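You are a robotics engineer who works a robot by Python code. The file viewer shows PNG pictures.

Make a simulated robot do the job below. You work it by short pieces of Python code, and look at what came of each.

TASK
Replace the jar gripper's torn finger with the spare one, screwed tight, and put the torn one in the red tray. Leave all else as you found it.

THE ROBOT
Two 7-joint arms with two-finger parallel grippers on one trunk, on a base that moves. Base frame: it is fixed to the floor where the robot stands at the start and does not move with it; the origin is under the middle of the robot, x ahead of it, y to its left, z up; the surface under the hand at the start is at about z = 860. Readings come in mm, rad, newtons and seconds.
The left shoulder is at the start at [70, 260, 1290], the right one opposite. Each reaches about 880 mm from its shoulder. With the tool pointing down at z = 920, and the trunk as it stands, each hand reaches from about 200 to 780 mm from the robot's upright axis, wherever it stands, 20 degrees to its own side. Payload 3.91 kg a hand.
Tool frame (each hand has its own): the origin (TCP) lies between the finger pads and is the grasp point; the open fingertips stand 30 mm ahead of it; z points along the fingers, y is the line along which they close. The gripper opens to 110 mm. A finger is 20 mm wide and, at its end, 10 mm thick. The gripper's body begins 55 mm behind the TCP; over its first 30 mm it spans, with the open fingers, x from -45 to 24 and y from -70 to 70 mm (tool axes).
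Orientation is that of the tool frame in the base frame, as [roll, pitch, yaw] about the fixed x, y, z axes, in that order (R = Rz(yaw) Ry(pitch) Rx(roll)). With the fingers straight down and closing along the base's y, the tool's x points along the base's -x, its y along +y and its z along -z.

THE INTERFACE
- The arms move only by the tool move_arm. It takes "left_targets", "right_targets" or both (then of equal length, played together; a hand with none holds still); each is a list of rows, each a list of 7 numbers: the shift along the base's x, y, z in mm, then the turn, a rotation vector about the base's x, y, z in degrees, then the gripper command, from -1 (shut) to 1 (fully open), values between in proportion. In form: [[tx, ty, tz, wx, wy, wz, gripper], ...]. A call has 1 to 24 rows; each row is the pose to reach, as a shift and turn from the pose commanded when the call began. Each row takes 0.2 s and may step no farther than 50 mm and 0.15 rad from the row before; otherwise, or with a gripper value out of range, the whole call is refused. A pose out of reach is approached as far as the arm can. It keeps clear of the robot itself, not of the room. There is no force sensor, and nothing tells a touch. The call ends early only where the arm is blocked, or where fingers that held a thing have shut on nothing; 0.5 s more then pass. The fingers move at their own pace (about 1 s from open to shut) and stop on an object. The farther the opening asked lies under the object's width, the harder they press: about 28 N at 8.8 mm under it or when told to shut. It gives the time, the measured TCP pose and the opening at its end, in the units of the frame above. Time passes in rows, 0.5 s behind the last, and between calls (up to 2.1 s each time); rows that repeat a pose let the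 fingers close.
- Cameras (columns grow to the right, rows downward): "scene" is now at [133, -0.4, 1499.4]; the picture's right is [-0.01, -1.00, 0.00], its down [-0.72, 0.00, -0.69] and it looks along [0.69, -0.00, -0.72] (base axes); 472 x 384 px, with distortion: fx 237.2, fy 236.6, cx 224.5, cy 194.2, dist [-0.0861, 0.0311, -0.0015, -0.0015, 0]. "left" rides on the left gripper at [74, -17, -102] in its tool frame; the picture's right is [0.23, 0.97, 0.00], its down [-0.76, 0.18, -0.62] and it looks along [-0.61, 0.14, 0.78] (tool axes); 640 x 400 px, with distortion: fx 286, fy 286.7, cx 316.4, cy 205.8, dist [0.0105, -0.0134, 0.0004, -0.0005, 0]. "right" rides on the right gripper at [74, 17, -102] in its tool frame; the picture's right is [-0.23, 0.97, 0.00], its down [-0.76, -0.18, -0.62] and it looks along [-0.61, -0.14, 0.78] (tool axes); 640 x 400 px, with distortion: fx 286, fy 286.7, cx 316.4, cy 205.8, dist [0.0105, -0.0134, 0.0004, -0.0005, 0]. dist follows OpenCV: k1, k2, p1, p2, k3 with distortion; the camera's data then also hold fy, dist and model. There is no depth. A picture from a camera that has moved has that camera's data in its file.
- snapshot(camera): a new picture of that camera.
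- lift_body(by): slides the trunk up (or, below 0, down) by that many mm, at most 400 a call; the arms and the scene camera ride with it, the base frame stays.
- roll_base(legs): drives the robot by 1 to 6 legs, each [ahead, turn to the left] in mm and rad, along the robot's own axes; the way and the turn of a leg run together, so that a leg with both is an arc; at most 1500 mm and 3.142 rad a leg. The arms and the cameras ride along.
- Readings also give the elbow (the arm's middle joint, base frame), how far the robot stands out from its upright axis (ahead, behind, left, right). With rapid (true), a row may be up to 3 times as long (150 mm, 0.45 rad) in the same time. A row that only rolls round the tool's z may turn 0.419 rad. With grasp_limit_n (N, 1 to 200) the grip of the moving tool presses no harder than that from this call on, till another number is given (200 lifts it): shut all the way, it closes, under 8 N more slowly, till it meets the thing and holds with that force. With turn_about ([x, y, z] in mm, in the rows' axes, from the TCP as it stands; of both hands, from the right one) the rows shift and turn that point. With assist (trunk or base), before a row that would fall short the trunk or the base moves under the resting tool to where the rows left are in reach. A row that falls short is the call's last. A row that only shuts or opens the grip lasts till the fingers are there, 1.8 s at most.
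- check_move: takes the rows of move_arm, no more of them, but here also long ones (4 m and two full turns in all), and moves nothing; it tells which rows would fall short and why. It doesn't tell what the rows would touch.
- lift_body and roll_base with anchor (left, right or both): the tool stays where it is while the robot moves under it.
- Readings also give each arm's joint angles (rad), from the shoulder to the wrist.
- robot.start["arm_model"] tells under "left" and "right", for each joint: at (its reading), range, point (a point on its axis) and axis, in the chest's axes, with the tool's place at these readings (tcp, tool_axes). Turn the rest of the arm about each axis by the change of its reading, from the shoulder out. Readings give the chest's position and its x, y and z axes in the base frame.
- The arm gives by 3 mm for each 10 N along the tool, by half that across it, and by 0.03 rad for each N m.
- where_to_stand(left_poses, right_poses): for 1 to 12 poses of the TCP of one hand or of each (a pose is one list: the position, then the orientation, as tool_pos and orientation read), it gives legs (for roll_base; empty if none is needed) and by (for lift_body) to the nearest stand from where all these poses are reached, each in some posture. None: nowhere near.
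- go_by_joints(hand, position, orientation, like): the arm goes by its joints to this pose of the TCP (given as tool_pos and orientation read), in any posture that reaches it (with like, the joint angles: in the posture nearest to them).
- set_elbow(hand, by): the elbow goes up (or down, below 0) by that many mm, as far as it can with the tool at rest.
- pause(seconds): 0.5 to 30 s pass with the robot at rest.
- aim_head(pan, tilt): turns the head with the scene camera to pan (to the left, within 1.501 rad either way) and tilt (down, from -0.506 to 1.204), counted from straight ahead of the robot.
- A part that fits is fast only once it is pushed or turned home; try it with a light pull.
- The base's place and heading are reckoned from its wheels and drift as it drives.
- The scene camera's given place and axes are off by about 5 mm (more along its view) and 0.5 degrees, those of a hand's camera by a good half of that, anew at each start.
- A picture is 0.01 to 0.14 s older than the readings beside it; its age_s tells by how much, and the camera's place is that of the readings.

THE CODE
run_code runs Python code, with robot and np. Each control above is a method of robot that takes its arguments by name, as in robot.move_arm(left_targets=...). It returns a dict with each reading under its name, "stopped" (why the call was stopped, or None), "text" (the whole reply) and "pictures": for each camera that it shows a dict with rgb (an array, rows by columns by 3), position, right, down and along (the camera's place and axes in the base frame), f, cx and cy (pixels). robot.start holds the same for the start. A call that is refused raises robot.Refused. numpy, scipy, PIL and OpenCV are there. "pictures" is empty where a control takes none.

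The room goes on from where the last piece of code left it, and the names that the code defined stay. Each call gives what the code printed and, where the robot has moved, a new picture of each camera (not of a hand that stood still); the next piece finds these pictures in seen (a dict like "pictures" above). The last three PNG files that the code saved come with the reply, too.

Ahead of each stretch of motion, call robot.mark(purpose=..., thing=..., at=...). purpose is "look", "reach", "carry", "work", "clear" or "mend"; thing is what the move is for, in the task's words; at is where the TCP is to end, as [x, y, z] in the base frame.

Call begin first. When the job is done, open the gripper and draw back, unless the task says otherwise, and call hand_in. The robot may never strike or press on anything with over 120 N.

Request:
begin()

```text
The code runs in /workdir/runs/start0.
time_s: 0.0
left_tool_pos: [587.5, 234.5, 1216.2]
left_orientation: [-3.142, 0.001, -3.141]
left_opening: 110.1
left_joint angles: [2.143, 0.361, -2.026, 1.372, -1.459, 0.565, 2.489]
left_elbow: [385.6, 366.6, 1474.6]
right_tool_pos: [372.1, -105.3, 1200.1]
right_orientation: [3.141, 0.002, -3.14]
right_opening: 110.2
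right_joint angles: [2.073, 0.316, -1.494, 2.255, -1.431, 0.513, -2.719]
right_elbow: [395.8, -350.7, 1470.0]
trunk travel left (down, up): [-800.0, 140.0]
robot x, y, heading: [-0.9, 0.6, 0.001]
stands out: [642.0, 284.0, 450.0, 416.0]
chest position: [0.0, 0.7, 1289.7]
chest axes: [[1.0, 0.0, -0.0002], [0.0, 1.0, 0.0], [0.0002, 0.0, 1.0]]
head pan, tilt: [-0.005, 0.808]
at 0 s; pictures: scene, right, left
```

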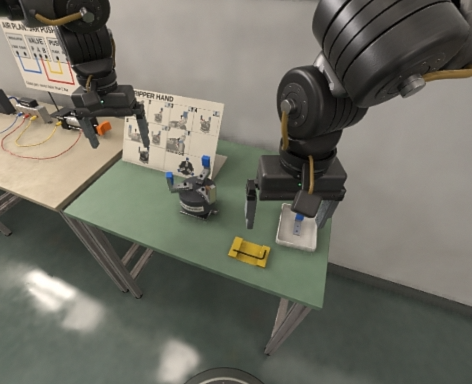

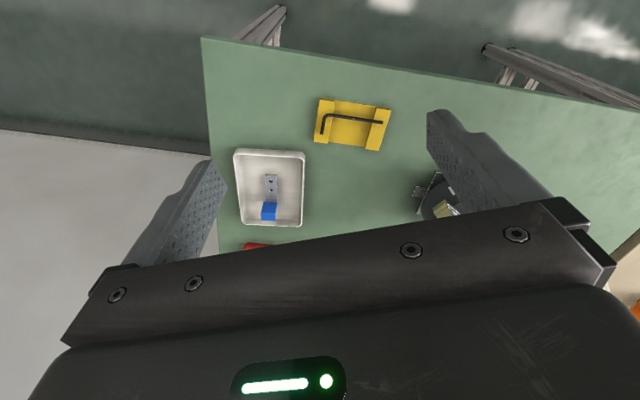

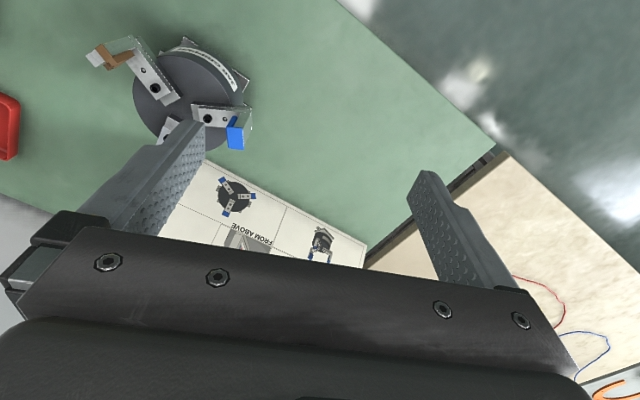

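```python
from PIL import Image
import cv2
print(robot.start.keys())
print(robot.start['text'])
print(robot.start['arm_model'])
P=robot.start['pictures']
for k,v in P.items():
    print(k,{a:b for a,b in v.items() if a!='rgb'})
def crop(pic,box,s,name):
    rgb=pic['rgb'] if isinstance(pic,dict) else pic
    im=Image.fromarray(rgb).crop(box)
    im=im.resize((int(im.width*s),int(im.height*s)),Image.BICUBIC); im.save(name)
crop(P['scene'],(110,80,340,290),5,'a.png')
crop(P['left'],(60,10,380,280),4,'b.png')
crop(P['right'],(210,80,470,260),5,'c.png')
```

```text
dict_keys(['stopped', 'text', 'time_s', 'left_tool_pos', 'left_orientation', 'left_opening', 'left_joint angles', 'left_elbow', 'right_tool_pos', 'right_orientation', 'right_opening', 'right_joint angles', 'right_elbow', 'trunk travel left (down, up)', 'robot x, y, heading', 'stands out', 'chest position', 'chest axes', 'head pan, tilt', 'pictures', 'arm_model'])
time_s: 0.0
left_tool_pos: [587.5, 234.5, 1216.2]
left_orientation: [-3.142, 0.001, -3.141]
left_opening: 110.1
left_joint angles: [2.143, 0.361, -2.026, 1.372, -1.459, 0.565, 2.489]
left_elbow: [385.6, 366.6, 1474.6]
right_tool_pos: [372.1, -105.3, 1200.1]
right_orientation: [3.141, 0.002, -3.14]
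right_opening: 110.2
right_joint angles: [2.073, 0.316, -1.494, 2.255, -1.431, 0.513, -2.719]
right_elbow: [395.8, -350.7, 1470.0]
trunk travel left (down, up): [-800.0, 140.0]
robot x, y, heading: [-0.9, 0.6, 0.001]
stands out: [642.0, 284.0, 450.0, 416.0]
chest position: [0.0, 0.7, 1289.7]
chest axes: [[1.0, 0.0, -0.0002], [0.0, 1.0, 0.0], [0.0002, 0.0, 1.0]]
head pan, tilt: [-0.005, 0.808]
{'left': {'at': [2.14361, 0.36216, -2.02598, 1.37253, -1.45997, 0.56531, 2.48884], 'range': [[-1.15192, 2.96706], [-0.40143, 2.56563], [-2.56563, 2.56563], [0.03491, 2.51327], [-1.46608, 1.46608], [-2.00713, 2.00713], [-3.00197, 3.00197]], 'point': [[69.8, 187.7, 0.1], [69.8, 260.1, 0.1], [159.0, 300.3, 57.6], [382.8, 368.1, 185.8], [554.6, 209.1, 180.8], [587.6, 234.3, 115.3], [587.6, 234.3, 60.3]], 'axis': [[0.0, -1.0, 0.0], [-0.5421, 0.0, 0.8403], [-0.7858, -0.3543, -0.507], [0.356, 0.4112, -0.8392], [-0.6707, -0.5128, -0.5358], [-0.6073, 0.7945, -0.0001], [-0.0003, 0.0, 1.0]], 'slides': [False, False, False, False, False, False, False], 'tcp': [587.7, 234.3, -74.7], 'tool_axes': [[-1.0, 0.0, -0.0003], [0.0, 1.0, 0.0], [0.0003, 0.0, -1.0]]}, 'right': {'at': [2.07258, 0.3166, -1.49365, 2.25427, -1.43169, 0.51365, -2.71852], 'range': [[-1.15192, 2.96706], [-0.40143, 2.56563], [-2.56563, 2.56563], [0.03491, 2.51327], [-1.46608, 1.46608], [-2.00713, 2.00713], [-3.00197, 3.00197]], 'point': [[69.8, -187.8, 0.1], [69.8, -260.2, 0.1], [164.3, -295.5, 52.0], [392.3, -348.6, 179.8], [337.1, -121.4, 167.1], [371.9, -105.8, 99.6], [371.9, -105.8, 44.6]], 'axis': [[0.0, -1.0, 0.0], [0.4812, 0.0, -0.8766], [0.8331, -0.3114, 0.4572], [-0.5007, -0.0732, 0.8625], [0.7944, 0.3568, 0.4915], [-0.4099, 0.9121, 0.0003], [0.0001, 0.0004, -1.0]], 'slides': [False, False, False, False, False, False, False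], 'tcp': [371.9, -105.7, -90.4], 'tool_axes': [[-1.0, 0.0007, -0.0001], [0.0007, 1.0, 0.0004], [0.0001, 0.0004, -1.0]]}}
scene {'position': array([ 1.3300e+02, -4.0000e-01,  1.4994e+03]), 'right': array([-0.0053, -1.    ,  0.    ]), 'down': array([-0.723 ,  0.0038, -0.6908]), 'along': array([ 0.6908, -0.0037, -0.723 ]), 'f': 237.2, 'cx': 224.5, 'cy': 194.2, 'fy': 236.6, 'dist': array([-0.0861,  0.0311, -0.0015, -0.0015,  0.    ]), 'model': 'radial', 'age_s': 0.036}
right {'position': array([ 300. ,  -88.8, 1302.4]), 'right': array([2.277e-01, 9.737e-01, 3.000e-04]), 'down': array([ 0.7623, -0.1785,  0.6221]), 'along': array([ 0.6059, -0.1415, -0.7829]), 'f': 286.0, 'cx': 316.4, 'cy': 205.8, 'fy': 286.7, 'dist': array([ 0.0105, -0.0134,  0.0004, -0.0005,  0.    ]), 'model': 'radial', 'age_s': 0.016}
left {'position': array([ 515.1,  217.2, 1317.3]), 'right': array([-2.266e-01,  9.740e-01,  8.000e-04]), 'down': array([0.7625, 0.1769, 0.6223]), 'along': array([ 0.606 ,  0.1415, -0.7827]), 'f': 286.0, 'cx': 316.4, 'cy': 205.8, 'fy': 286.7, 'dist': array([ 0.0105, -0.0134,  0.0004, -0.0005,  0.    ]), 'model': 'radial', 'age_s': 0.022}
at 0 s; pictures: a.png, b.png, c.png
```

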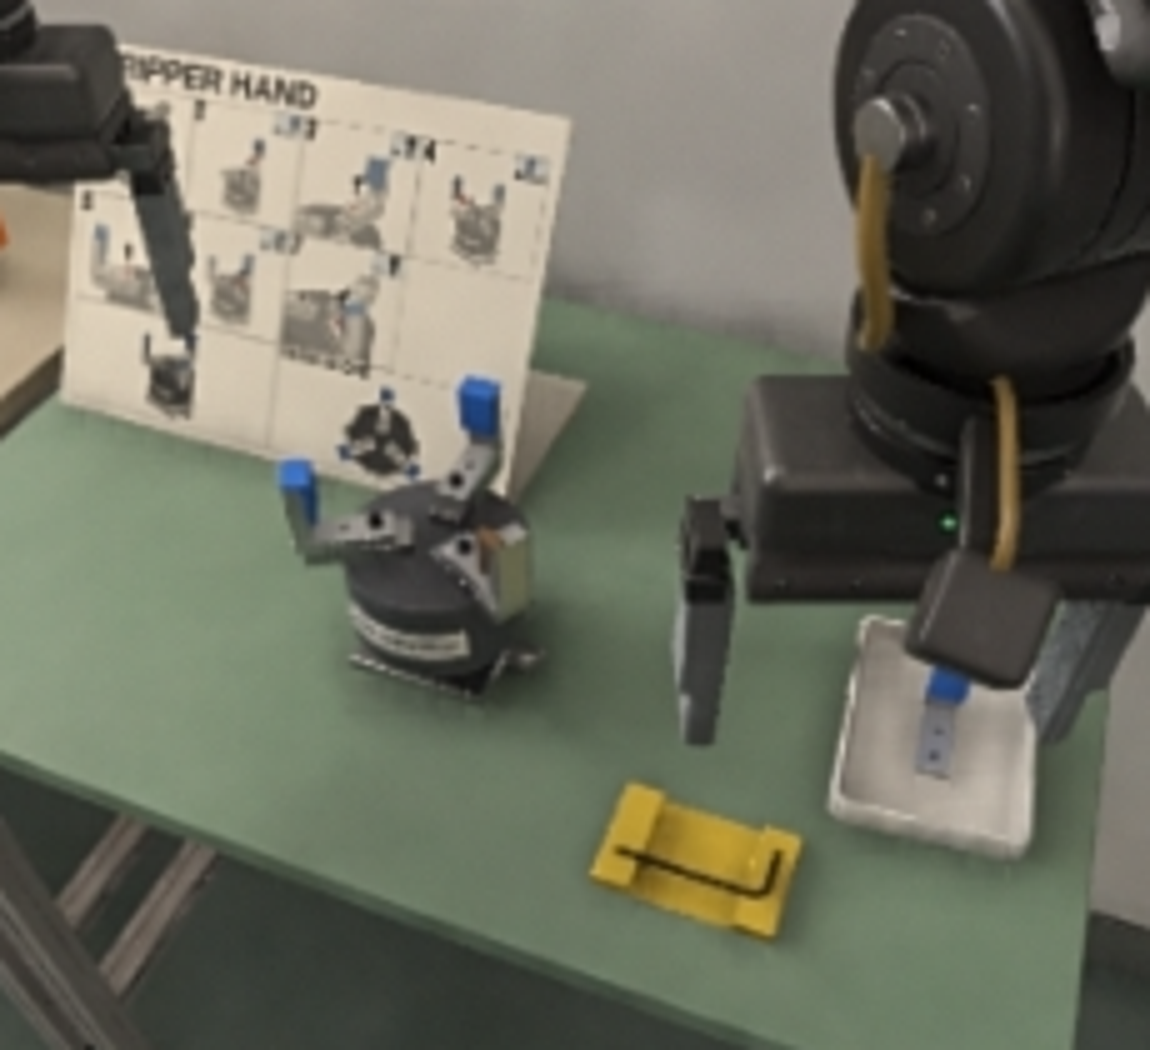

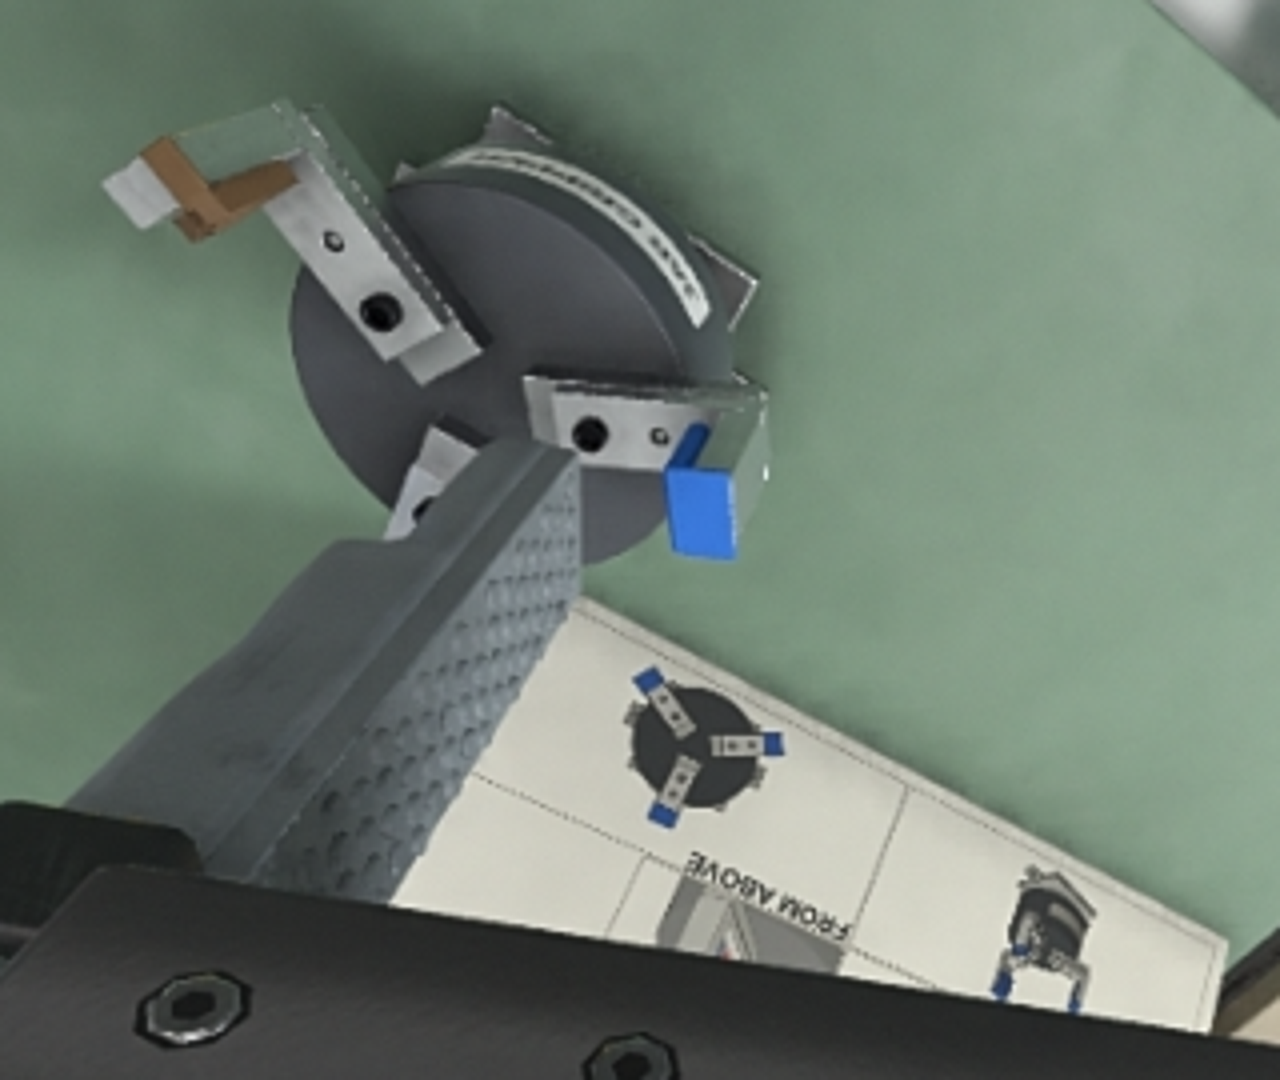

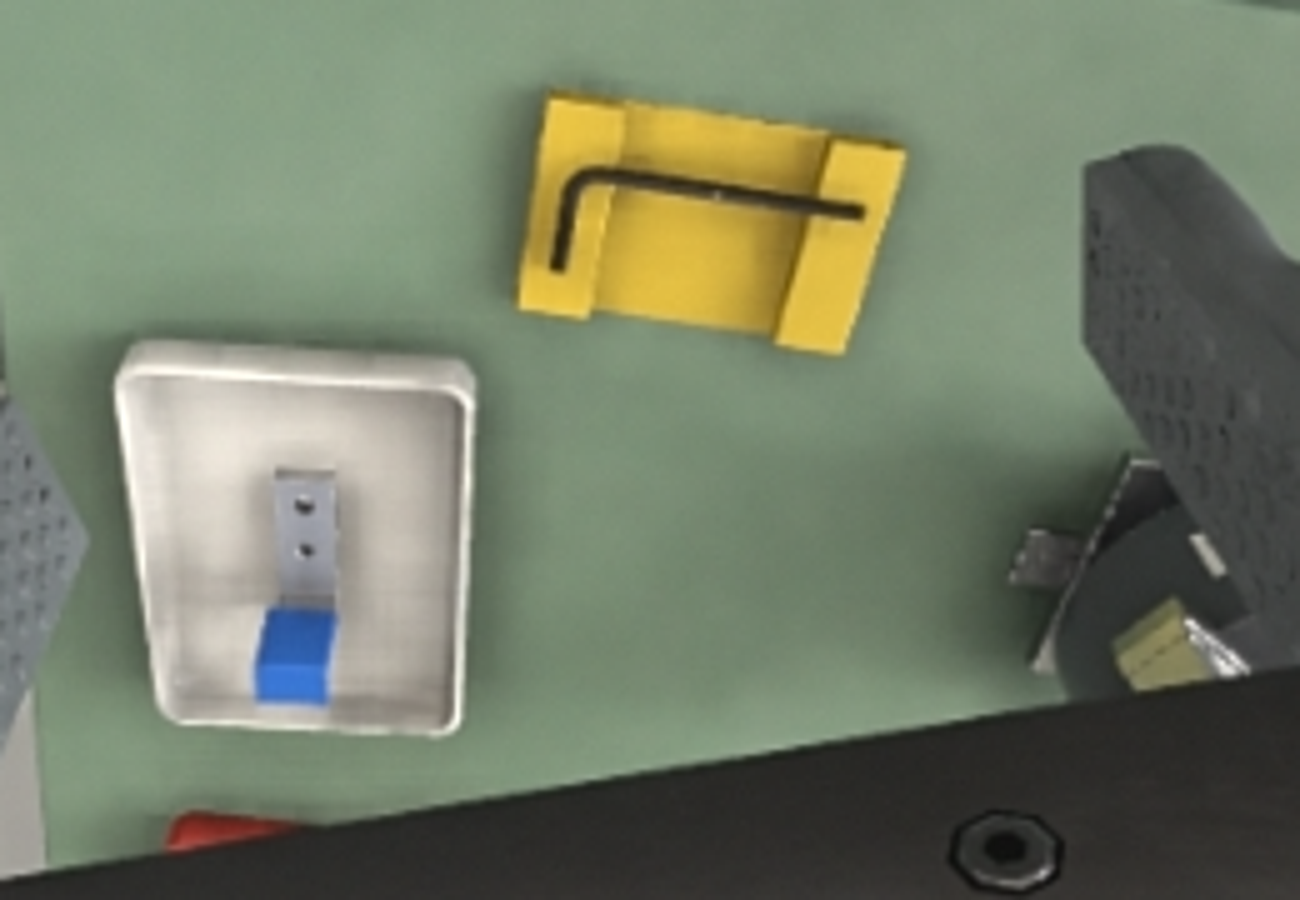

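```python
from scipy.spatial.transform import Rotation as Rot
np.set_printoptions(precision=2,suppress=True,linewidth=160)
def Kof(p): return np.array([[p['f'],0,p['cx']],[0,p.get('fy',p['f']),p['cy']],[0,0,1.]])
def Rof(p):
    M=np.array([p['right'],p['down'],p['along']]).T
    u,s,vt=np.linalg.svd(M); return u@vt
def ray(p,uv):
    n=cv2.undistortPoints(np.array([[uv]],float),Kof(p),np.array(p['dist'],float))[0,0]
    d=Rof(p)@np.array([n[0],n[1],1]); return np.array(p['position'],float),d/np.linalg.norm(d)
def onz(p,uv,z):
    o,d=ray(p,uv); return o+d*(z-o[2])/d[2]
def proj(p,X):
    X=np.atleast_2d(np.array(X,float)); Xc=(X-p['position'])@Rof(p)
    uv,_=cv2.projectPoints(Xc,np.zeros(3),np.zeros(3),Kof(p),np.array(p['dist'],float)); return uv[:,0,:].squeeze()
def tri(*obs):
    A=np.zeros((3,3));b=np.zeros(3);rs=[]
    for p,uv in obs:
        o,d=ray(p,uv);M=np.eye(3)-np.outer(d,d);A+=M;b+=M@o;rs.append((o,M))
    X=np.linalg.solve(A,b); return X,[round(float(np.linalg.norm(M@(X-o))),2) for o,M in rs]
def cp(box,s,u,v): return (box[0]+(u+.5)/s-.5, box[1]+(v+.5)/s-.5)
S0,L0,R0=P['scene'],P['left'],P['right']
a=lambda u,v:(S0,cp((110,80),5,u,v)); b=lambda u,v:(L0,cp((60,10),4,u,v)); c=lambda u,v:(R0,cp((210,80),5,u,v))
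print('screw torn',tri(a(465,547),b(381,312)))
print('screw left',tri(a(376,520),b(590,434)))
print('blue top left',tri(a(295,468),b(701,513)))
print('key long end',tri(a(617,849),c(865,213)))
print('key short end',tri(a(778,851),c(557,270)))
print('yellow corners',tri(a(590,873),c(907,150)),tri(a(775,930),c(550,97)),tri(a(802,835),c(518,308)),tri(a(632,783),c(843,355)))
print('spare holes',tri(a(934,755),c(304,505)),tri(a(937,731),c(306,550)))
print('table corner',tri((S0,(322,307)),(R0,(201,38))))
for k in ['scene','left','right']:
    r=robot.snapshot(camera=k); print(r.keys() if k=='scene' else '', np.abs(r['pictures'][k]['rgb'].astype(int)-P[k]['rgb']).mean(), r['pictures'][k]['position'])
crop(S0,(115,85,230,185),11,'a.png')
```

```text
screw torn (array([649.32,  63.74, 983.49]), [0.79, 0.79])
screw left (array([671.31, 120.91, 985.54]), [0.58, 0.58])
blue top left (array([ 664.15,  163.1 , 1034.7 ]), [0.22, 0.22])
key long end (array([490.18, -28.73, 887.88]), [2.78, 2.78])
key short end (array([ 479.99, -121.03,  902.16]), [2.96, 2.96])
yellow corners (array([477.  , -13.42, 881.93]), [3.7, 3.7]) (array([ 426.17, -111.46,  912.62]), [2.41, 2.41]) (array([ 484.38, -133.99,  912.28]), [2.9, 2.9]) (array([539.68, -39.3 , 882.11]), [2.89, 2.89])
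spare holes (array([ 498.19, -198.4 ,  972.65]), [1.59, 1.59]) (array([ 501.36, -196.64,  990.27]), [1.55, 1.55])
table corner (array([ 325.06, -247.2 ,  882.41]), [1.15, 1.15])
dict_keys(['stopped', 'text', 'taken', 'pictures']) 0.8025706950329566 [ 133.    -0.4 1499.4]
 1.15689453125 [ 515.1  217.2 1317.3]
 3.3005091145833334 [ 300.   -88.8 1302.4]
at 0 s; pictures: a.png
```

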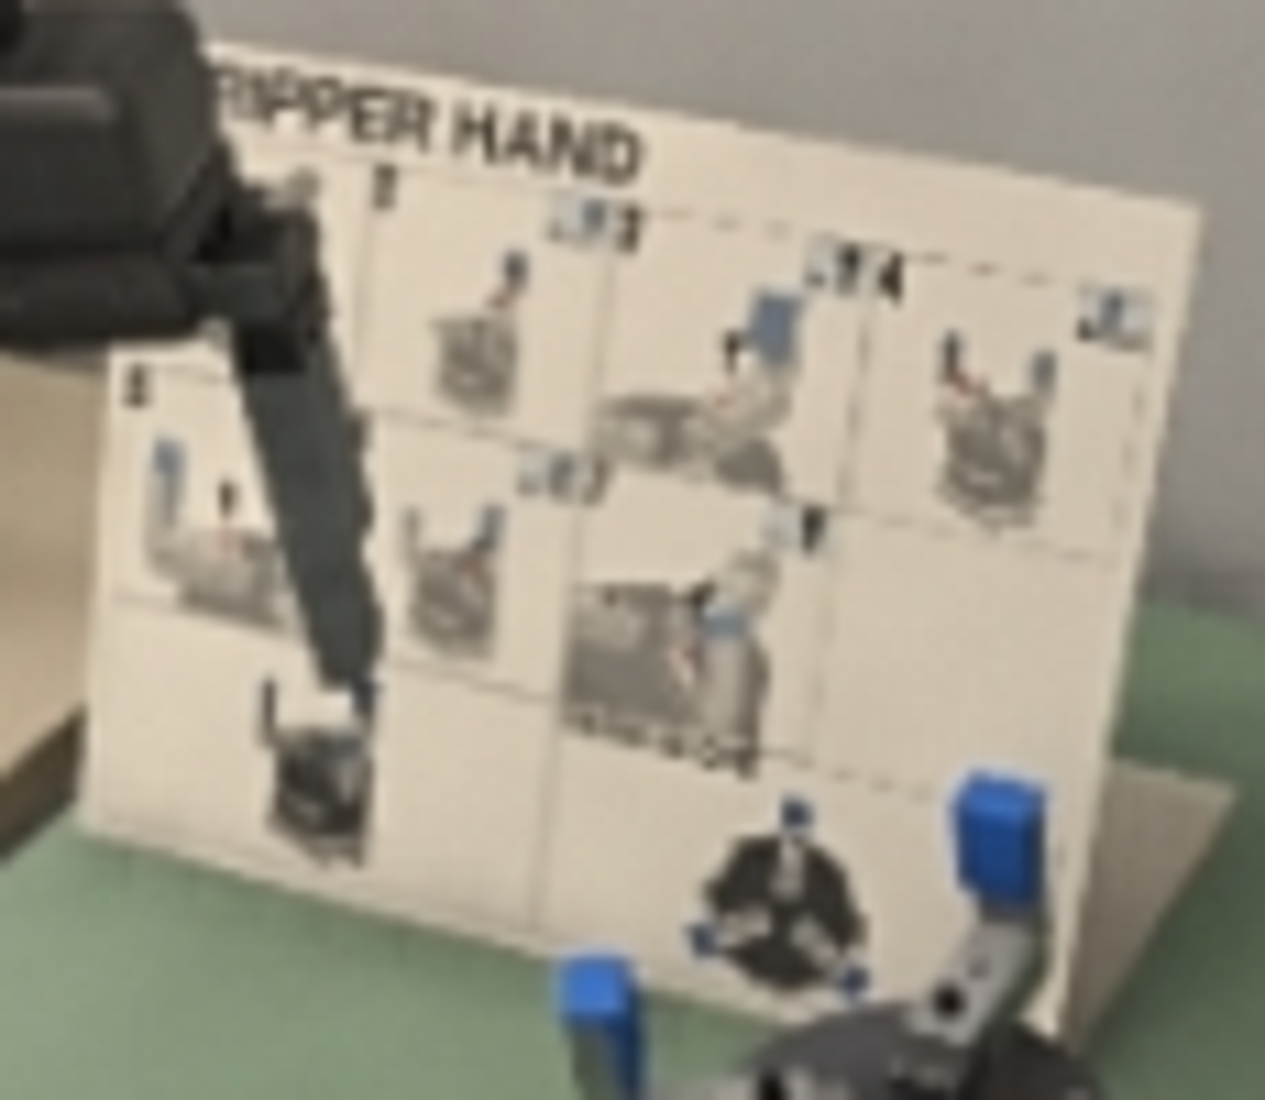

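```python
def avg(cam,n=6):
    ps=[robot.snapshot(camera=cam)['pictures'][cam] for i in range(n)]
    p=dict(ps[-1]); p['rgb']=np.mean([q['rgb'].astype(float) for q in ps],0).round().astype(np.uint8); return p
R0a=avg('right');L0a=avg('left');S0a=avg('scene')
for z in (860,870,880,890):
    print(z,'tip',onz(*a(617,849),z),onz(*c(865,213),z),'short',onz(*a(778,851),z),onz(*c(557,270),z),'corner',onz(*c(573,172),z))
print('table',onz(S0,(322,307),860),onz(R0,(201,38),860),onz(S0,(64,210),860),onz(R0,(640,113),860),onz(L0,(340,3),860),onz(L0,(497,146),860))
print('spare',onz(*c(304,505),870),onz(*c(306,550),870),onz(*a(934,755),870),onz(*c(276,478),870),onz(*c(334,478),870))
print('tray',[onz(*c(*q),885) for q in [(118,370),(475,390),(458,735),(160,722)]])
print('red',onz(*c(180,830),885),onz(L0,(18,103),885),onz(L0,(14,158),885))
for n,q in dict(pin=(333,241),c1=(387,360),c2=(443,327),j1=(424,384),j2=(481,349),o1=(262,205),o2=(298,157)).items(): print(n,onz(*b(*q),978))
print('torn top',[onz(*b(*q),1033) for q in [(103,181),(141,229),(178,207),(140,158)]])
crop(R0a,(300,90,400,160),12,'a.png');crop(L0a,(75,25,265,160),7,'b.png');crop(S0a,(160,145,230,225),14,'c.png')
```

```text
860 tip [509.3 -28.5 860. ] [500.23 -26.47 860.  ] short [ 506.8  -127.26  860.  ] [ 496.64 -126.87  860.  ] corner [ 465.84 -114.82  860.  ]
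870 tip [503.41 -28.06 870.  ] [495.71 -27.88 870.  ] short [ 500.96 -125.27  870.  ] [ 492.2  -126.01  870.  ] corner [ 462.09 -114.23  870.  ]
880 tip [497.53 -27.62 880.  ] [491.18 -29.29 880.  ] short [ 495.11 -123.29  880.  ] [ 487.75 -125.15  880.  ] corner [ 458.34 -113.64  880.  ]
890 tip [491.64 -27.18 890.  ] [486.66 -30.7  890.  ] short [ 489.26 -121.3   890.  ] [ 483.31 -124.29  890.  ] corner [ 454.59 -113.06  890.  ]
table [ 332.05 -257.44  860.  ] [ 326.5  -254.36  860.  ] [666.91 576.23 860.  ] [576.38 375.04 860.  ] [533.21 253.51 860.  ] [667.57 577.8  860.  ]
spare [ 559.28 -234.53  870.  ] [ 578.27 -240.26  870.  ] [ 569.9  -235.15  870.  ] [ 546.13 -240.51  870.  ] [ 550.82 -220.42  870.  ]
tray [array([ 486.79, -271.32,  885.  ]), array([ 520.26, -160.11,  885.  ]), array([ 667.19, -205.42,  885.  ]), array([ 633.83, -317.36,  885.  ])]
red [ 692.54 -332.6   885.  ] [ 758.68 -187.8   885.  ] [ 864.84 -231.82  885.  ]
pin [635.38  49.79 978.  ]
c1 [665.98  60.7  978.  ]
c2 [652.53  77.38 978.  ]
j1 [670.88  70.57 978.  ]
j2 [656.5  87.6 978. ]
o1 [630.1  32.3 978. ]
o2 [615.65  43.57 978.  ]
torn top [array([ 614.05,   28.15, 1033.  ]), array([ 622.94,   34.23, 1033.  ]), array([ 616.11,   43.55, 1033.  ]), array([ 607.26,   37.38, 1033.  ])]
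at 0 s; pictures: a.png, b.png, c.png
```

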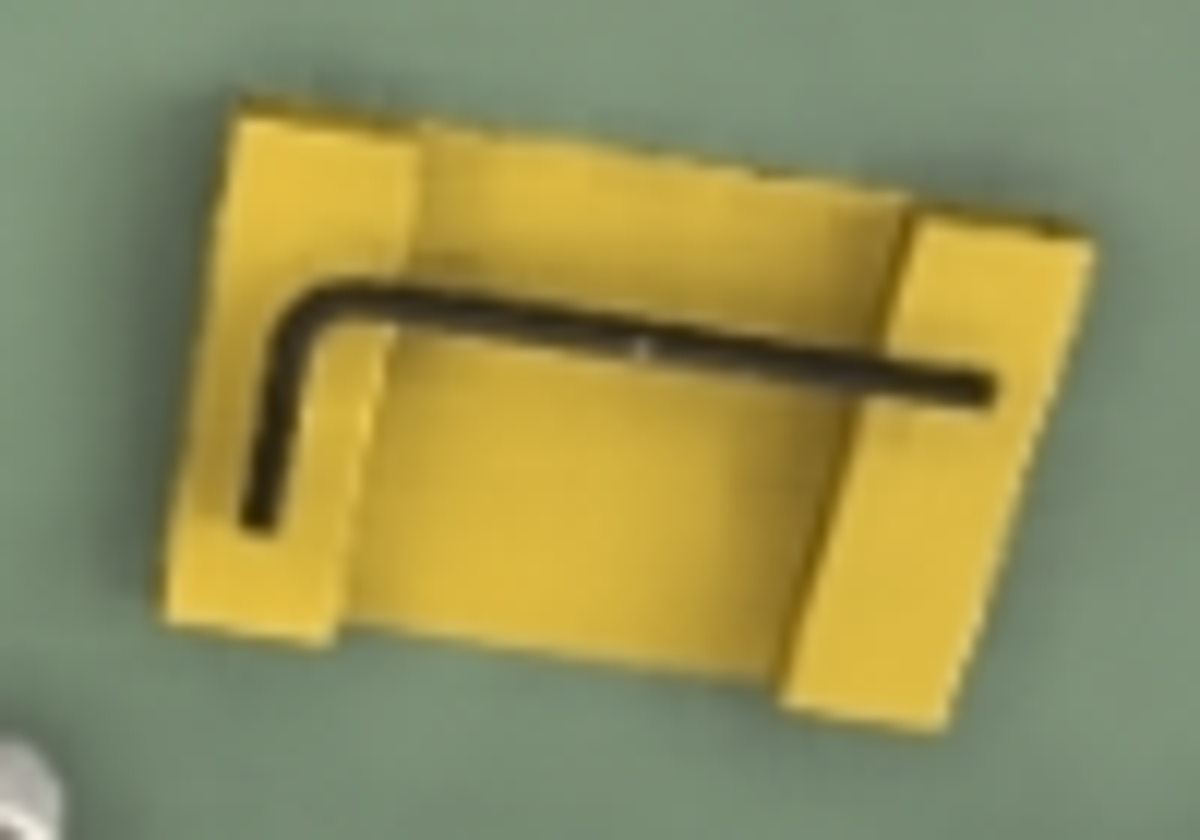

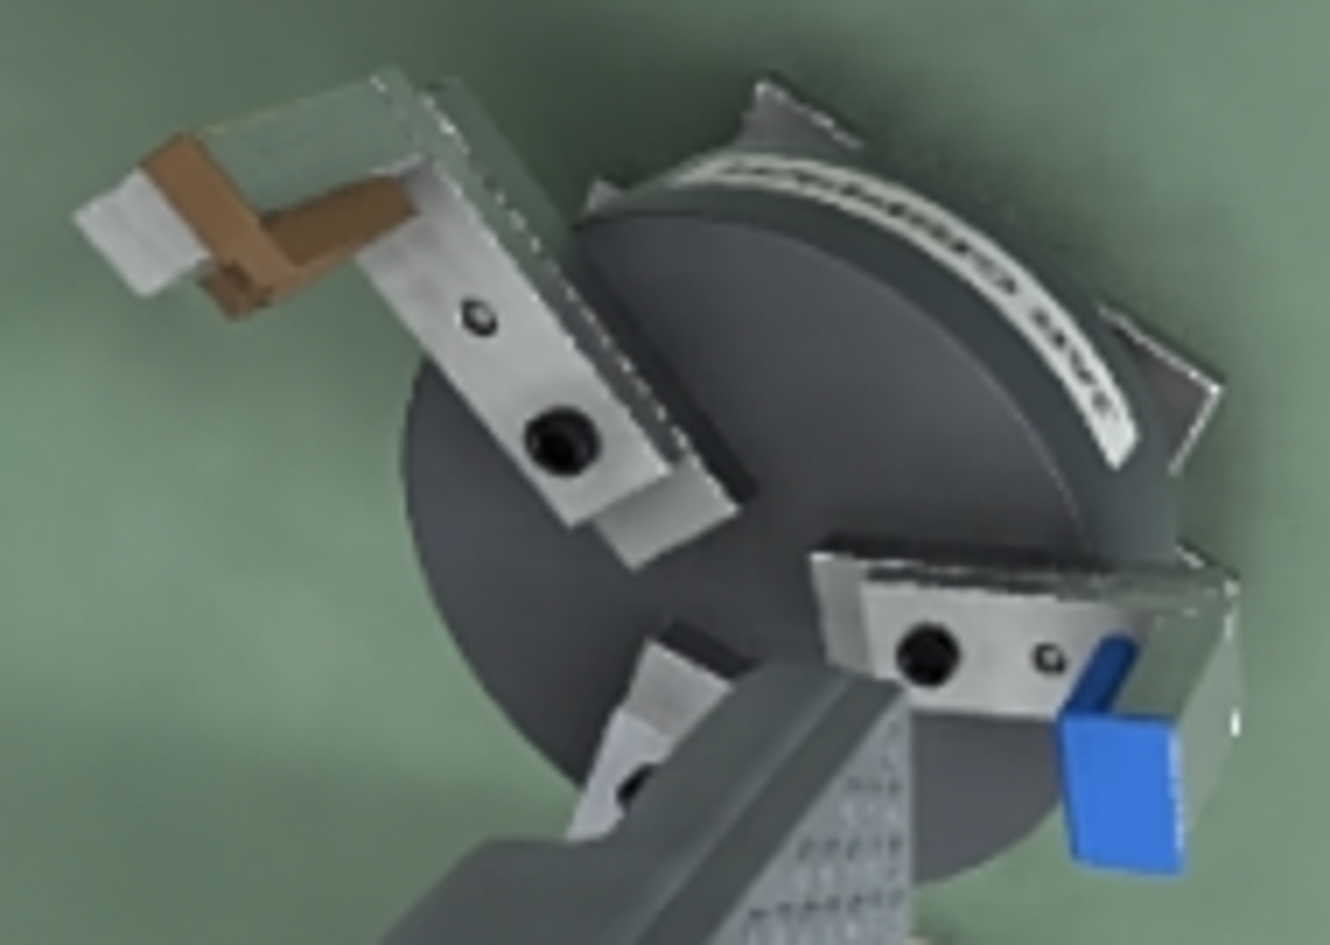

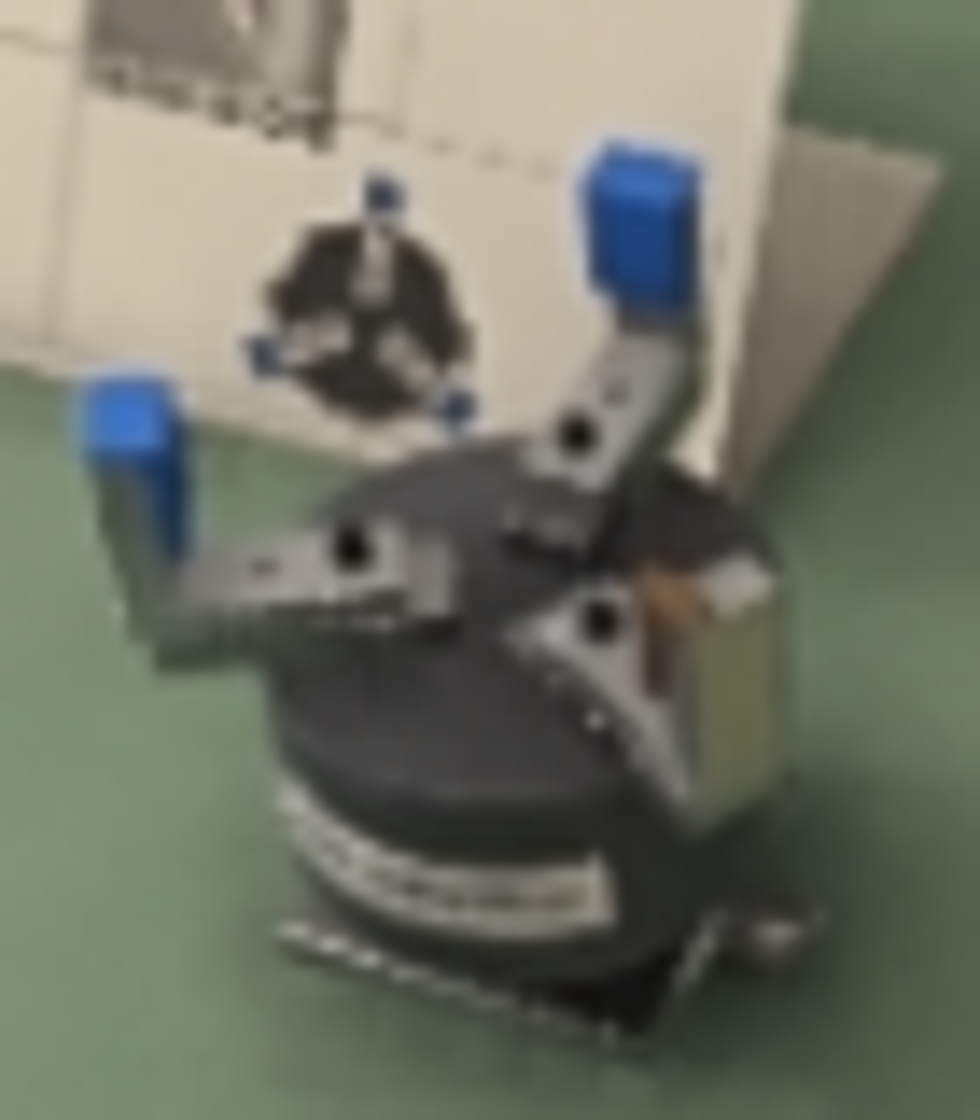

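```python
from scipy.spatial.transform import Slerp
from scipy.optimize import least_squares
AM=robot.start['arm_model']
def fk(h,q,chest=(0,0,1290.),full=False):
    m=AM[h];T=np.eye(4);pts=[]
    for i in range(7):
        ax=np.array(m['axis'][i]);ax=ax/np.linalg.norm(ax);pt=np.array(m['point'][i])
        pts.append(T[:3,:3]@pt+T[:3,3]+chest)
        R=Rot.from_rotvec(ax*(q[i]-m['at'][i])).as_matrix();A=np.eye(4);A[:3,:3]=R;A[:3,3]=pt-R@pt;T=T@A
    p=T[:3,:3]@np.array(m['tcp'])+T[:3,3]+chest;R=T[:3,:3]@np.array(m['tool_axes']).T
    return (p,R,np.array(pts)) if full else (p,R)
def ik(h,p,R,q0,chest=(0,0,1290.),w=1.0):
    lo,hi=np.array(AM[h]['range']).T;q0=np.clip(q0,lo+1e-3,hi-1e-3)
    def f(q):
        pp,RR=fk(h,q,chest);return np.r_[pp-p,300*Rot.from_matrix(RR@R.T).as_rotvec(),w*(q-q0)]
    s=least_squares(f,q0,bounds=(lo,hi));return s.x,np.linalg.norm(s.fun[:6])
def U(v): v=np.array(v,float);return v/np.linalg.norm(v)
def az(d): return np.array([np.cos(np.radians(d)),np.sin(np.radians(d)),0])
def frame(z,x):
    z=U(z);x=U(np.array(x,float)-np.dot(x,z)*z);return np.array([x,np.cross(z,x),z]).T
def down(d): return frame([0,0,-1],az(d))
def rpy(R): return Rot.from_matrix(R).as_euler('xyz').tolist()
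def Rm(o): return Rot.from_euler('xyz',o).as_matrix()
st=robot.start
CMD={h:[np.array(st[h+'_tool_pos'],float),down(180),1.0] for h in('left','right')}
def g_of(mm): return float(np.clip(mm/55-1,-1,1))
def row(h,p,R,g):
    p0,R0_,_=CMD[h];return [*map(float,np.array(p)-p0),*map(float,np.degrees(Rot.from_matrix(R@R0_.T).as_rotvec())),float(g)]
kp=np.array([478,-66,905.])
for d in (68.7,248.7):
    print(d,robot.check_move(right_targets=[row('right',kp+[0,0,100],down(d),0),row('right',kp,down(d),0)])['text'])
qr=np.array(st['right_joint angles']);ql=np.array(st['left_joint angles'])
q1,e=ik('right',kp,down(68.7),qr+[0,0,0,0,0,0,1.9]);print('pick',q1,e)
q1b,e=ik('right',kp,down(248.7),qr+[0,0,0,0,0,0,5]);print('pickb',q1b,e)
for d in (30,60,90):
  for s in (1,-1):
    for q7 in (-2,0,2):
        q,e=ik('right',np.array([520,0,1080.]),frame(az(d),[0,0,s]),np.r_[q1[:6],q7]);print(d,s,q,round(e,1))
for d in (180,90,0,-90):
    print('left',d,*ik('left',np.array([649,64,1080.]),down(d),ql+[0,0,0,0,0,0,np.radians(d-180)]))
print('red',*ik('right',np.array([790,-270,960.]),down(0),q1))
print('screw',*ik('right',np.array([649,64,1010.]),down(0),q1))
```

```text
68.7 every row is in reach
248.7 right hand would fall short: row 1, 2 (row 1: joint 7 at its end (1 is at the shoulder); short by 176.0 mm and 0.942 rad; another posture of the arm reaches the last pose; with assist the robot looks for a place from which the rows are in reach)
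pick [ 1.55  0.12 -1.99  1.66 -1.15 -0.06 -1.24] 0.005382894825811482
pickb [ 1.54  0.12 -1.98  1.65 -1.16 -0.06  1.9 ] 0.005252901872025561
30 1 [ 0.48  0.32 -1.19  2.12  0.68 -0.69 -2.96] 0.0
30 1 [ 1.66 -0.03 -2.29  2.1  -1.19 -1.85  0.3 ] 0.0
30 1 [ 1.57  0.02 -2.18  2.09 -1.37 -1.87  0.33] 0.0
30 -1 [ 1.61 -0.   -2.22  2.1  -1.3  -1.86 -2.82] 0.0
30 -1 [ 0.38  0.26 -1.03  2.13  0.54 -0.68  0.14] 0.0
30 -1 [ 0.55  0.34 -1.29  2.12  0.77 -0.7   0.2 ] 0.0
60 1 [ 0.89  0.63 -1.43  2.01  0.18 -0.24 -2.2 ] 0.0
60 1 [ 1.05  0.63 -1.67  2.01  0.36 -0.25 -2.15] 0.0
60 1 [ 1.79 -0.24 -2.57  2.15 -1.47 -2.01  0.88] 64.9
60 -1 [ 1.79 -0.24 -2.57  2.15 -1.47 -2.01 -2.27] 65.0
60 -1 [ 0.79  0.61 -1.26  2.02  0.06 -0.24  0.91] 0.0
60 -1 [ 0.96  0.63 -1.54  2.01  0.27 -0.24  0.97] 0.0
90 1 [ 1.01  0.6  -1.35  1.7  -0.21  0.47 -2.1 ] 0.0
90 1 [ 1.24  0.6  -1.76  1.7   0.17  0.47 -1.93] 0.0
90 1 [ 0.96  0.1  -0.57  0.62 -1.47  0.63  3.  ] 101.7
90 -1 [ 1.93 -0.39 -2.57  2.29 -1.47 -2.01 -2.21] 187.3
90 -1 [ 0.88  0.55 -1.08  1.69 -0.46  0.44  0.94] 0.0
90 -1 [ 1.11  0.61 -1.53  1.71 -0.04  0.47  1.12] 0.0
left 180 [ 1.84 -0.13 -2.18  0.84 -1.25  0.63  2.56] 0.01205876241203718
left 90 [ 1.84 -0.13 -2.18  0.84 -1.25  0.63  0.99] 0.01207728215168371
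left 0 [ 1.84 -0.13 -2.19  0.84 -1.25  0.63 -0.58] 0.012114763631243605
left -90 [ 1.84 -0.13 -2.19  0.84 -1.25  0.63 -2.16] 0.012096253386848412
red [ 1.54  0.03 -2.57  0.35 -0.86  0.83 -0.84] 60.53861061755149
screw [ 1.77 -0.4  -2.56  0.75 -0.73  0.84 -0.1 ] 22.254464727870815
at 0 s; pictures: scene
```

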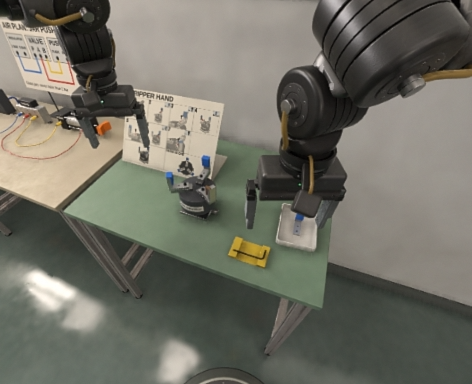

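```python
print('leg',onz(S0,(268,353),0),onz(S0,(138,296),0),'base front',onz(S0,(224,367),300),onz(S0,(224,367),200))
print('card',onz(S0,(122,160),860),onz(S0,(210,184),860),onz(*b(1228,940),860),[onz(S0,(223,103),z) for z in (1050,1100)])
r=robot.where_to_stand(left_poses=[[649,64,1080,*rpy(down(0))],[649,64,1130,*rpy(down(180))]],
  right_poses=[[780,-280,930,*rpy(down(0))],[780,-280,1020,*rpy(down(0))],[649,64,1010,*rpy(down(40))],[649,64,1090,*rpy(down(40))],[478,-66,905,*rpy(down(68))],[600,-245,930,*rpy(down(163))]])
print(r['text'])
```

```text
leg [ 361.78 -239.97    0.  ] [677.07 541.56   0.  ] base front [266.37   0.1  300.  ] [277.49   0.14 200.  ]
card [954.57 446.08 860.  ] [799.2   52.44 860.  ] [953.44 437.54 860.  ] [array([1095.9 ,    0.59, 1050.  ]), array([ 988.77,    0.48, 1100.  ])]
legs: [[150.0, 0.0], [0.0, 0.262]]
by: 0.0
at 0 s; pictures: scene
```

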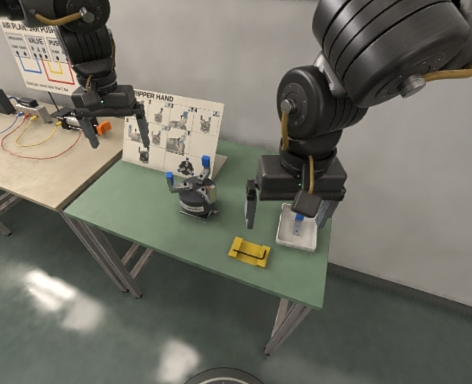

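```python
def best(h,p,R,base,n=6,seed=0):
    bx,by,bh,cz=base;Rz=Rot.from_euler('z',-bh).as_matrix()
    p=Rz@(np.array(p,float)-[bx,by,0]);R=Rz@R
    lo,hi=np.array(AM[h]['range']).T;mid=(lo+hi)/2;hw=(hi-lo)/2;rng=np.random.default_rng(seed);out=[]
    def f(q):
        pp,RR=fk(h,q,(0,0,cz));return np.r_[pp-p,300*Rot.from_matrix(RR@R.T).as_rotvec(),3*((q-mid)/hw)[:6]**4]
    for i in range(n):
        q0=np.array([1.5,.3,-1.6,1.4,-1,0.3,0])+rng.normal(0,.3,7);q0[6]=rng.uniform(-2,2)
        s=least_squares(f,np.clip(q0,lo+.01,hi-.01),bounds=(lo,hi),max_nfev=40);out.append((s.cost,s.x,np.linalg.norm(s.fun[:6])))
    c_,q,e=min(out,key=lambda t:t[0]);return q,round(e,1),round(float(np.min(np.minimum(q-lo,hi-q)[:6])),2)
for base in [(0,0,0,1200),(90,0,0,1290),(90,0,0,1200),(90,10,0.2,1290)]:
    print(base)
    for h,p,d in [('left',(649,64,1080),0),('right',(770,-280,930),0),('right',(649,64,1010),40),('right',(649,64,1080),40),('right',(478,-66,905),68)]:
        print('  ',h,p,*best(h,p,down(d),base,n=2))
```

```text
(0, 0, 0, 1200)
   left (649, 64, 1080) [ 2.05 -0.18 -2.4   0.87 -1.13  0.93 -0.51] 0.1 0.17
   right (770, -280, 930) [ 1.64  0.04 -2.57  0.41 -0.98  0.88 -0.91] 42.8 0.0
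   right (649, 64, 1010) [ 1.95 -0.4  -2.57  0.8  -0.72  0.98 -0.76] 19.9 0.0
   right (649, 64, 1080) [ 2.07 -0.4  -2.57  0.8  -0.73  1.1  -0.77] 22.6 0.0
   right (478, -66, 905) [ 1.81  0.11 -2.05  1.8  -1.08  0.13 -1.1 ] 0.0 0.38
(90, 0, 0, 1290)
   left (649, 64, 1080) [ 1.96  0.06 -2.09  1.48 -1.11  0.43 -0.14] 0.0 0.36
   right (770, -280, 930) [ 1.53  0.19 -2.15  0.63 -1.17  0.44 -1.03] 0.1 0.3
   right (649, 64, 1010) [ 1.76 -0.29 -2.08  1.05 -1.16  0.43 -0.89] 0.1 0.11
   right (649, 64, 1080) [ 1.93 -0.29 -2.1   1.11 -1.14  0.58 -0.84] 0.1 0.11
   right (478, -66, 905) [ 1.58  0.08 -2.07  1.99 -1.1  -0.18 -0.9 ] 0.0 0.36
(90, 0, 0, 1200)
   left (649, 64, 1080) [ 2.16  0.04 -2.12  1.46 -1.11  0.64 -0.16] 0.0 0.35
   right (770, -280, 930) [ 1.74  0.23 -2.23  0.83 -1.2   0.53 -0.93] 0.0 0.27
   right (649, 64, 1010) [ 1.97 -0.29 -2.11  1.11 -1.13  0.63 -0.83] 0.1 0.11
   right (649, 64, 1080) [ 2.13 -0.31 -2.17  1.09 -1.11  0.82 -0.84] 0.1 0.09
   right (478, -66, 905) [ 1.83  0.09 -2.03  2.13 -1.07  0.   -0.78] 0.0 0.39
(90, 10, 0.2, 1290)
   left (649, 64, 1080) [ 1.93 -0.27 -2.1   1.13 -1.13  0.57 -0.34] 0.1 0.13
   right (770, -280, 930) [ 1.59  0.64 -2.05  1.1  -1.15  0.22 -0.87] 0.0 0.31
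   right (649, 64, 1010) [ 1.8   0.04 -2.07  1.43 -1.11  0.3  -0.67] 0.0 0.36
   right (649, 64, 1080) [ 1.96  0.04 -2.09  1.47 -1.11  0.44 -0.64] 0.0 0.36
   right (478, -66, 905) [ 1.58  0.3  -2.11  2.19 -1.12 -0.3  -0.74] 0.0 0.32
at 0 s; pictures: none, as the robot has not moved
```

```python
robot.mark(purpose='reach',thing='hex key',at=[478,-66,905])
r=robot.roll_base(legs=[[95,0.1]]);print(r['text'])
last=r
```

```text
time_s: 1.8
left_tool_pos: [660.6, 296.4, 1214.8]
left_orientation: [3.141, -0.003, -3.042]
left_opening: 110.1
left_joint angles: [2.143, 0.361, -2.026, 1.372, -1.461, 0.565, 2.489]
left_elbow: [440.1, 406.3, 1477.2]
right_tool_pos: [480.1, -63.6, 1198.0]
right_orientation: [-3.141, -0.003, -3.044]
right_opening: 110.2
right_joint angles: [2.072, 0.316, -1.494, 2.251, -1.433, 0.513, -2.721]
right_elbow: [524.7, -302.5, 1468.7]
trunk travel left (down, up): [-800.0, 140.0]
robot x, y, heading: [96.2, 2.6, 0.095]
stands out: [643.0, 284.0, 450.0, 416.0]
chest position: [99.5, 6.0, 1289.9]
chest axes: [[0.995, 0.0994, -0.0013], [-0.0994, 0.995, -0.0001], [0.0013, 0.0003, 1.0]]
head pan, tilt: [-0.005, 0.808]
at 2 s; pictures: scene, right, left
```

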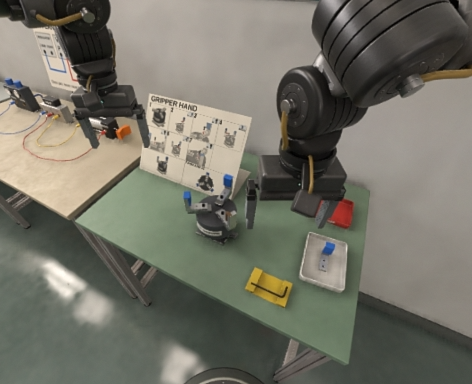

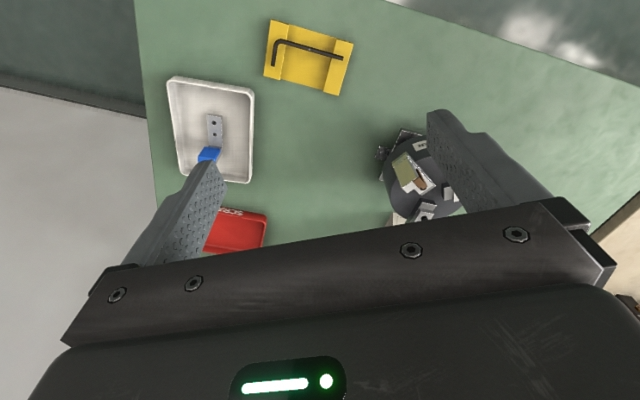

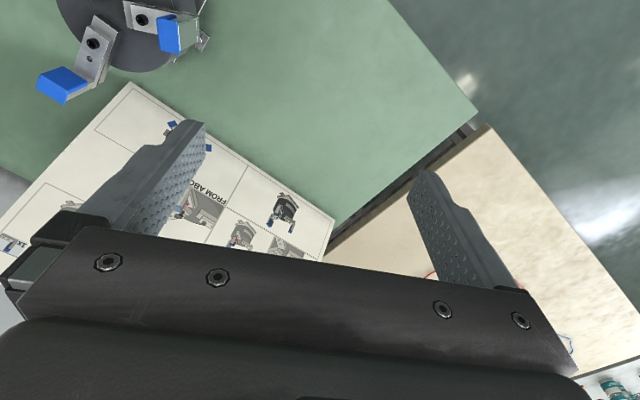

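```python
S1,L1,R1=seen['scene'],seen['left'],seen['right']
print('tip',tri((R0,cp((210,80),5,865,213)),(R1,(343,58.5))),'short',tri(c(557,270),(R1,(272,66))))
print(onz(R1,(343,58.5),880),onz(R1,(272,66),880),onz(R1,(276,39),880))
for h in CMD: CMD[h]=[np.array(last[h+'_tool_pos'],float),Rm(last[h+'_orientation']),1.0]
LOG=[]
def meas(h,r=None):
    r=r or last; return np.array(r[h+'_tool_pos'],float),Rm(r[h+'_orientation'])
def report(hs=('left','right')):
    for h in hs:
        p,R=meas(h);print(h,'pos',p,'err',p-CMD[h][0],'rot err deg',np.degrees(Rot.from_matrix(R@CMD[h][1].T).as_rotvec()),'open',last[h+'_opening'],'q',np.array(last[h+'_joint angles']))
    print('chest',last['chest position'],'t',last['time_s'],'stopped',last['stopped'])
def dense(h,wps,step=40,rstep=.135):
    pts=[tuple(CMD[h])]+[(np.array(p,float),R,g) for p,R,g in wps];cost=[0]
    for A,B in zip(pts,pts[1:]):
        cost.append(cost[-1]+max(np.linalg.norm(B[0]-A[0])/step,Rot.from_matrix(B[1]@A[1].T).magnitude()/rstep,1e-3))
    sl=Slerp(cost,Rot.from_matrix([p[1] for p in pts]));PP=np.array([p[0] for p in pts]);G=[p[2] for p in pts]
    def at(u):
        t=min(u*cost[-1],cost[-1]);return np.array([np.interp(t,cost,PP[:,i]) for i in range(3)]),sl(t).as_matrix(),float(np.interp(t,cost,G))
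    return at,int(np.ceil(cost[-1]))
def play(seqs,check=False,quiet=False,**kw):
    global last
    n=len(next(iter(seqs.values())))
    if check:
        idx=np.unique(np.linspace(0,n-1,min(n,24)).round().astype(int))
        t=robot.check_move(**{h+'_targets':[row(h,*s[i]) for i in idx] for h,s in seqs.items()})['text'];print(n,'rows:',t);return t=='every row is in reach'
    for ch in np.array_split(np.arange(n),int(np.ceil(n/24))):
        last=robot.move_arm(**{h+'_targets':[row(h,*s[i]) for i in ch] for h,s in seqs.items()},**kw)
        for h,s in seqs.items(): CMD[h]=[s[ch[-1]][0].copy(),s[ch[-1]][1].copy(),s[ch[-1]][2]]
        LOG.append(({h:[CMD[h][0].copy(),CMD[h][1].copy(),CMD[h][2]] for h in CMD},last))
        if last['stopped']: print('STOPPED',last['text']);return False
    if not quiet: report(tuple(seqs))
    return True
def go(left=None,right=None,step=40,rstep=.135,n=None,**kw):
    D={h:dense(h,w,step,rstep) for h,w in (('left',left),('right',right)) if w}
    n=max([d[1] for d in D.values()]+[n or 1])
    return play({h:[d[0]((i+1)/n) for i in range(n)] for h,d in D.items()},**kw)
robot.mark(purpose='reach',thing='hex key',at=[478,-66,960])
w=[([478,-66,960],down(68.7),g_of(36))]
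if go(right=w,check=True): go(right=w)
```

```text
tip (array([495.2 , -28.4 , 871.38]), [0.35, 0.35]) short (array([ 491.72, -126.28,  871.45]), [0.42, 0.42])
[493.52 -29.22 880.  ] [ 490.17 -125.22  880.  ] [ 459.67 -112.9   880.  ]
16 rows: every row is in reach
right pos [477.2 -64.4 960.5] err [-0.8  1.6  0.5] rot err deg [-0.03  0.23 -0.23] open 36.2 q [ 1.67  0.21 -1.98  2.21 -1.2  -0.14 -0.71]
chest [96.4, 4.6, 1289.8] t 5.5 stopped None
at 6 s; pictures: scene, right
```

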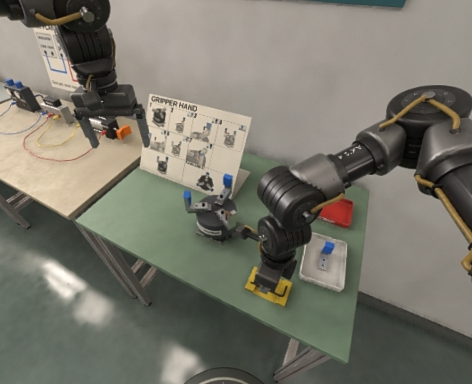

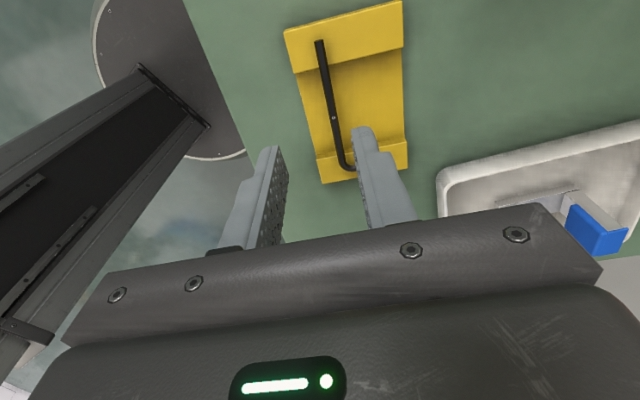

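```python
R2=avg('right');print(last['text']);print(R2['position'])
def gam(p,g=.55): return (255*(p['rgb']/255.)**g).astype(np.uint8)
crop(gam(R2,.7),(270,0,430,200),6,'a.png');crop(R1,(255,10,365,105),10,'b.png');crop(R2,(430,110,640,270),5,'c.png')
p,R=meas('right');print('cam in tool',R.T@(R2['position']-p),R.T@Rof(R2))
p,R=meas('right',st);print('cam in tool',R.T@(R0['position']-p),R.T@Rof(R0))
```

```text
time_s: 5.5
left_tool_pos: [657.1, 296.3, 1216.0]
left_orientation: [3.141, -0.001, -3.041]
left_opening: 110.1
left_joint angles: [2.143, 0.361, -2.025, 1.374, -1.461, 0.565, 2.489]
left_elbow: [438.5, 408.4, 1479.3]
right_tool_pos: [477.2, -64.4, 960.5]
right_orientation: [-3.138, 0.002, 1.195]
right_opening: 36.2
right_joint angles: [1.672, 0.209, -1.979, 2.211, -1.196, -0.143, -0.712]
right_elbow: [574.5, -260.9, 1317.2]
right joints allow a turn about the tool's z of: [3.665, -2.269]
trunk travel left (down, up): [-800.0, 140.0]
robot x, y, heading: [95.7, 2.5, 0.095]
stands out: [642.0, 284.0, 450.0, 390.0]
chest position: [96.4, 4.6, 1289.8]
chest axes: [[0.995, 0.0995, -0.0002], [-0.0995, 0.995, 0.0001], [0.0003, -0.0001, 1.0]]
head pan, tilt: [-0.005, 0.808]
[ 520.1   -4.5 1062.7]
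cam in tool [  71.26   17.55 -102.41] [[-0.23 -0.76 -0.61]
 [ 0.97 -0.18 -0.14]
 [ 0.   -0.62  0.78]]
cam in tool [  71.87   16.68 -102.43] [[-0.23 -0.76 -0.6 ]
 [ 0.97 -0.18 -0.14]
 [ 0.   -0.62  0.78]]
at 6 s; pictures: a.png, b.png, c.png
```

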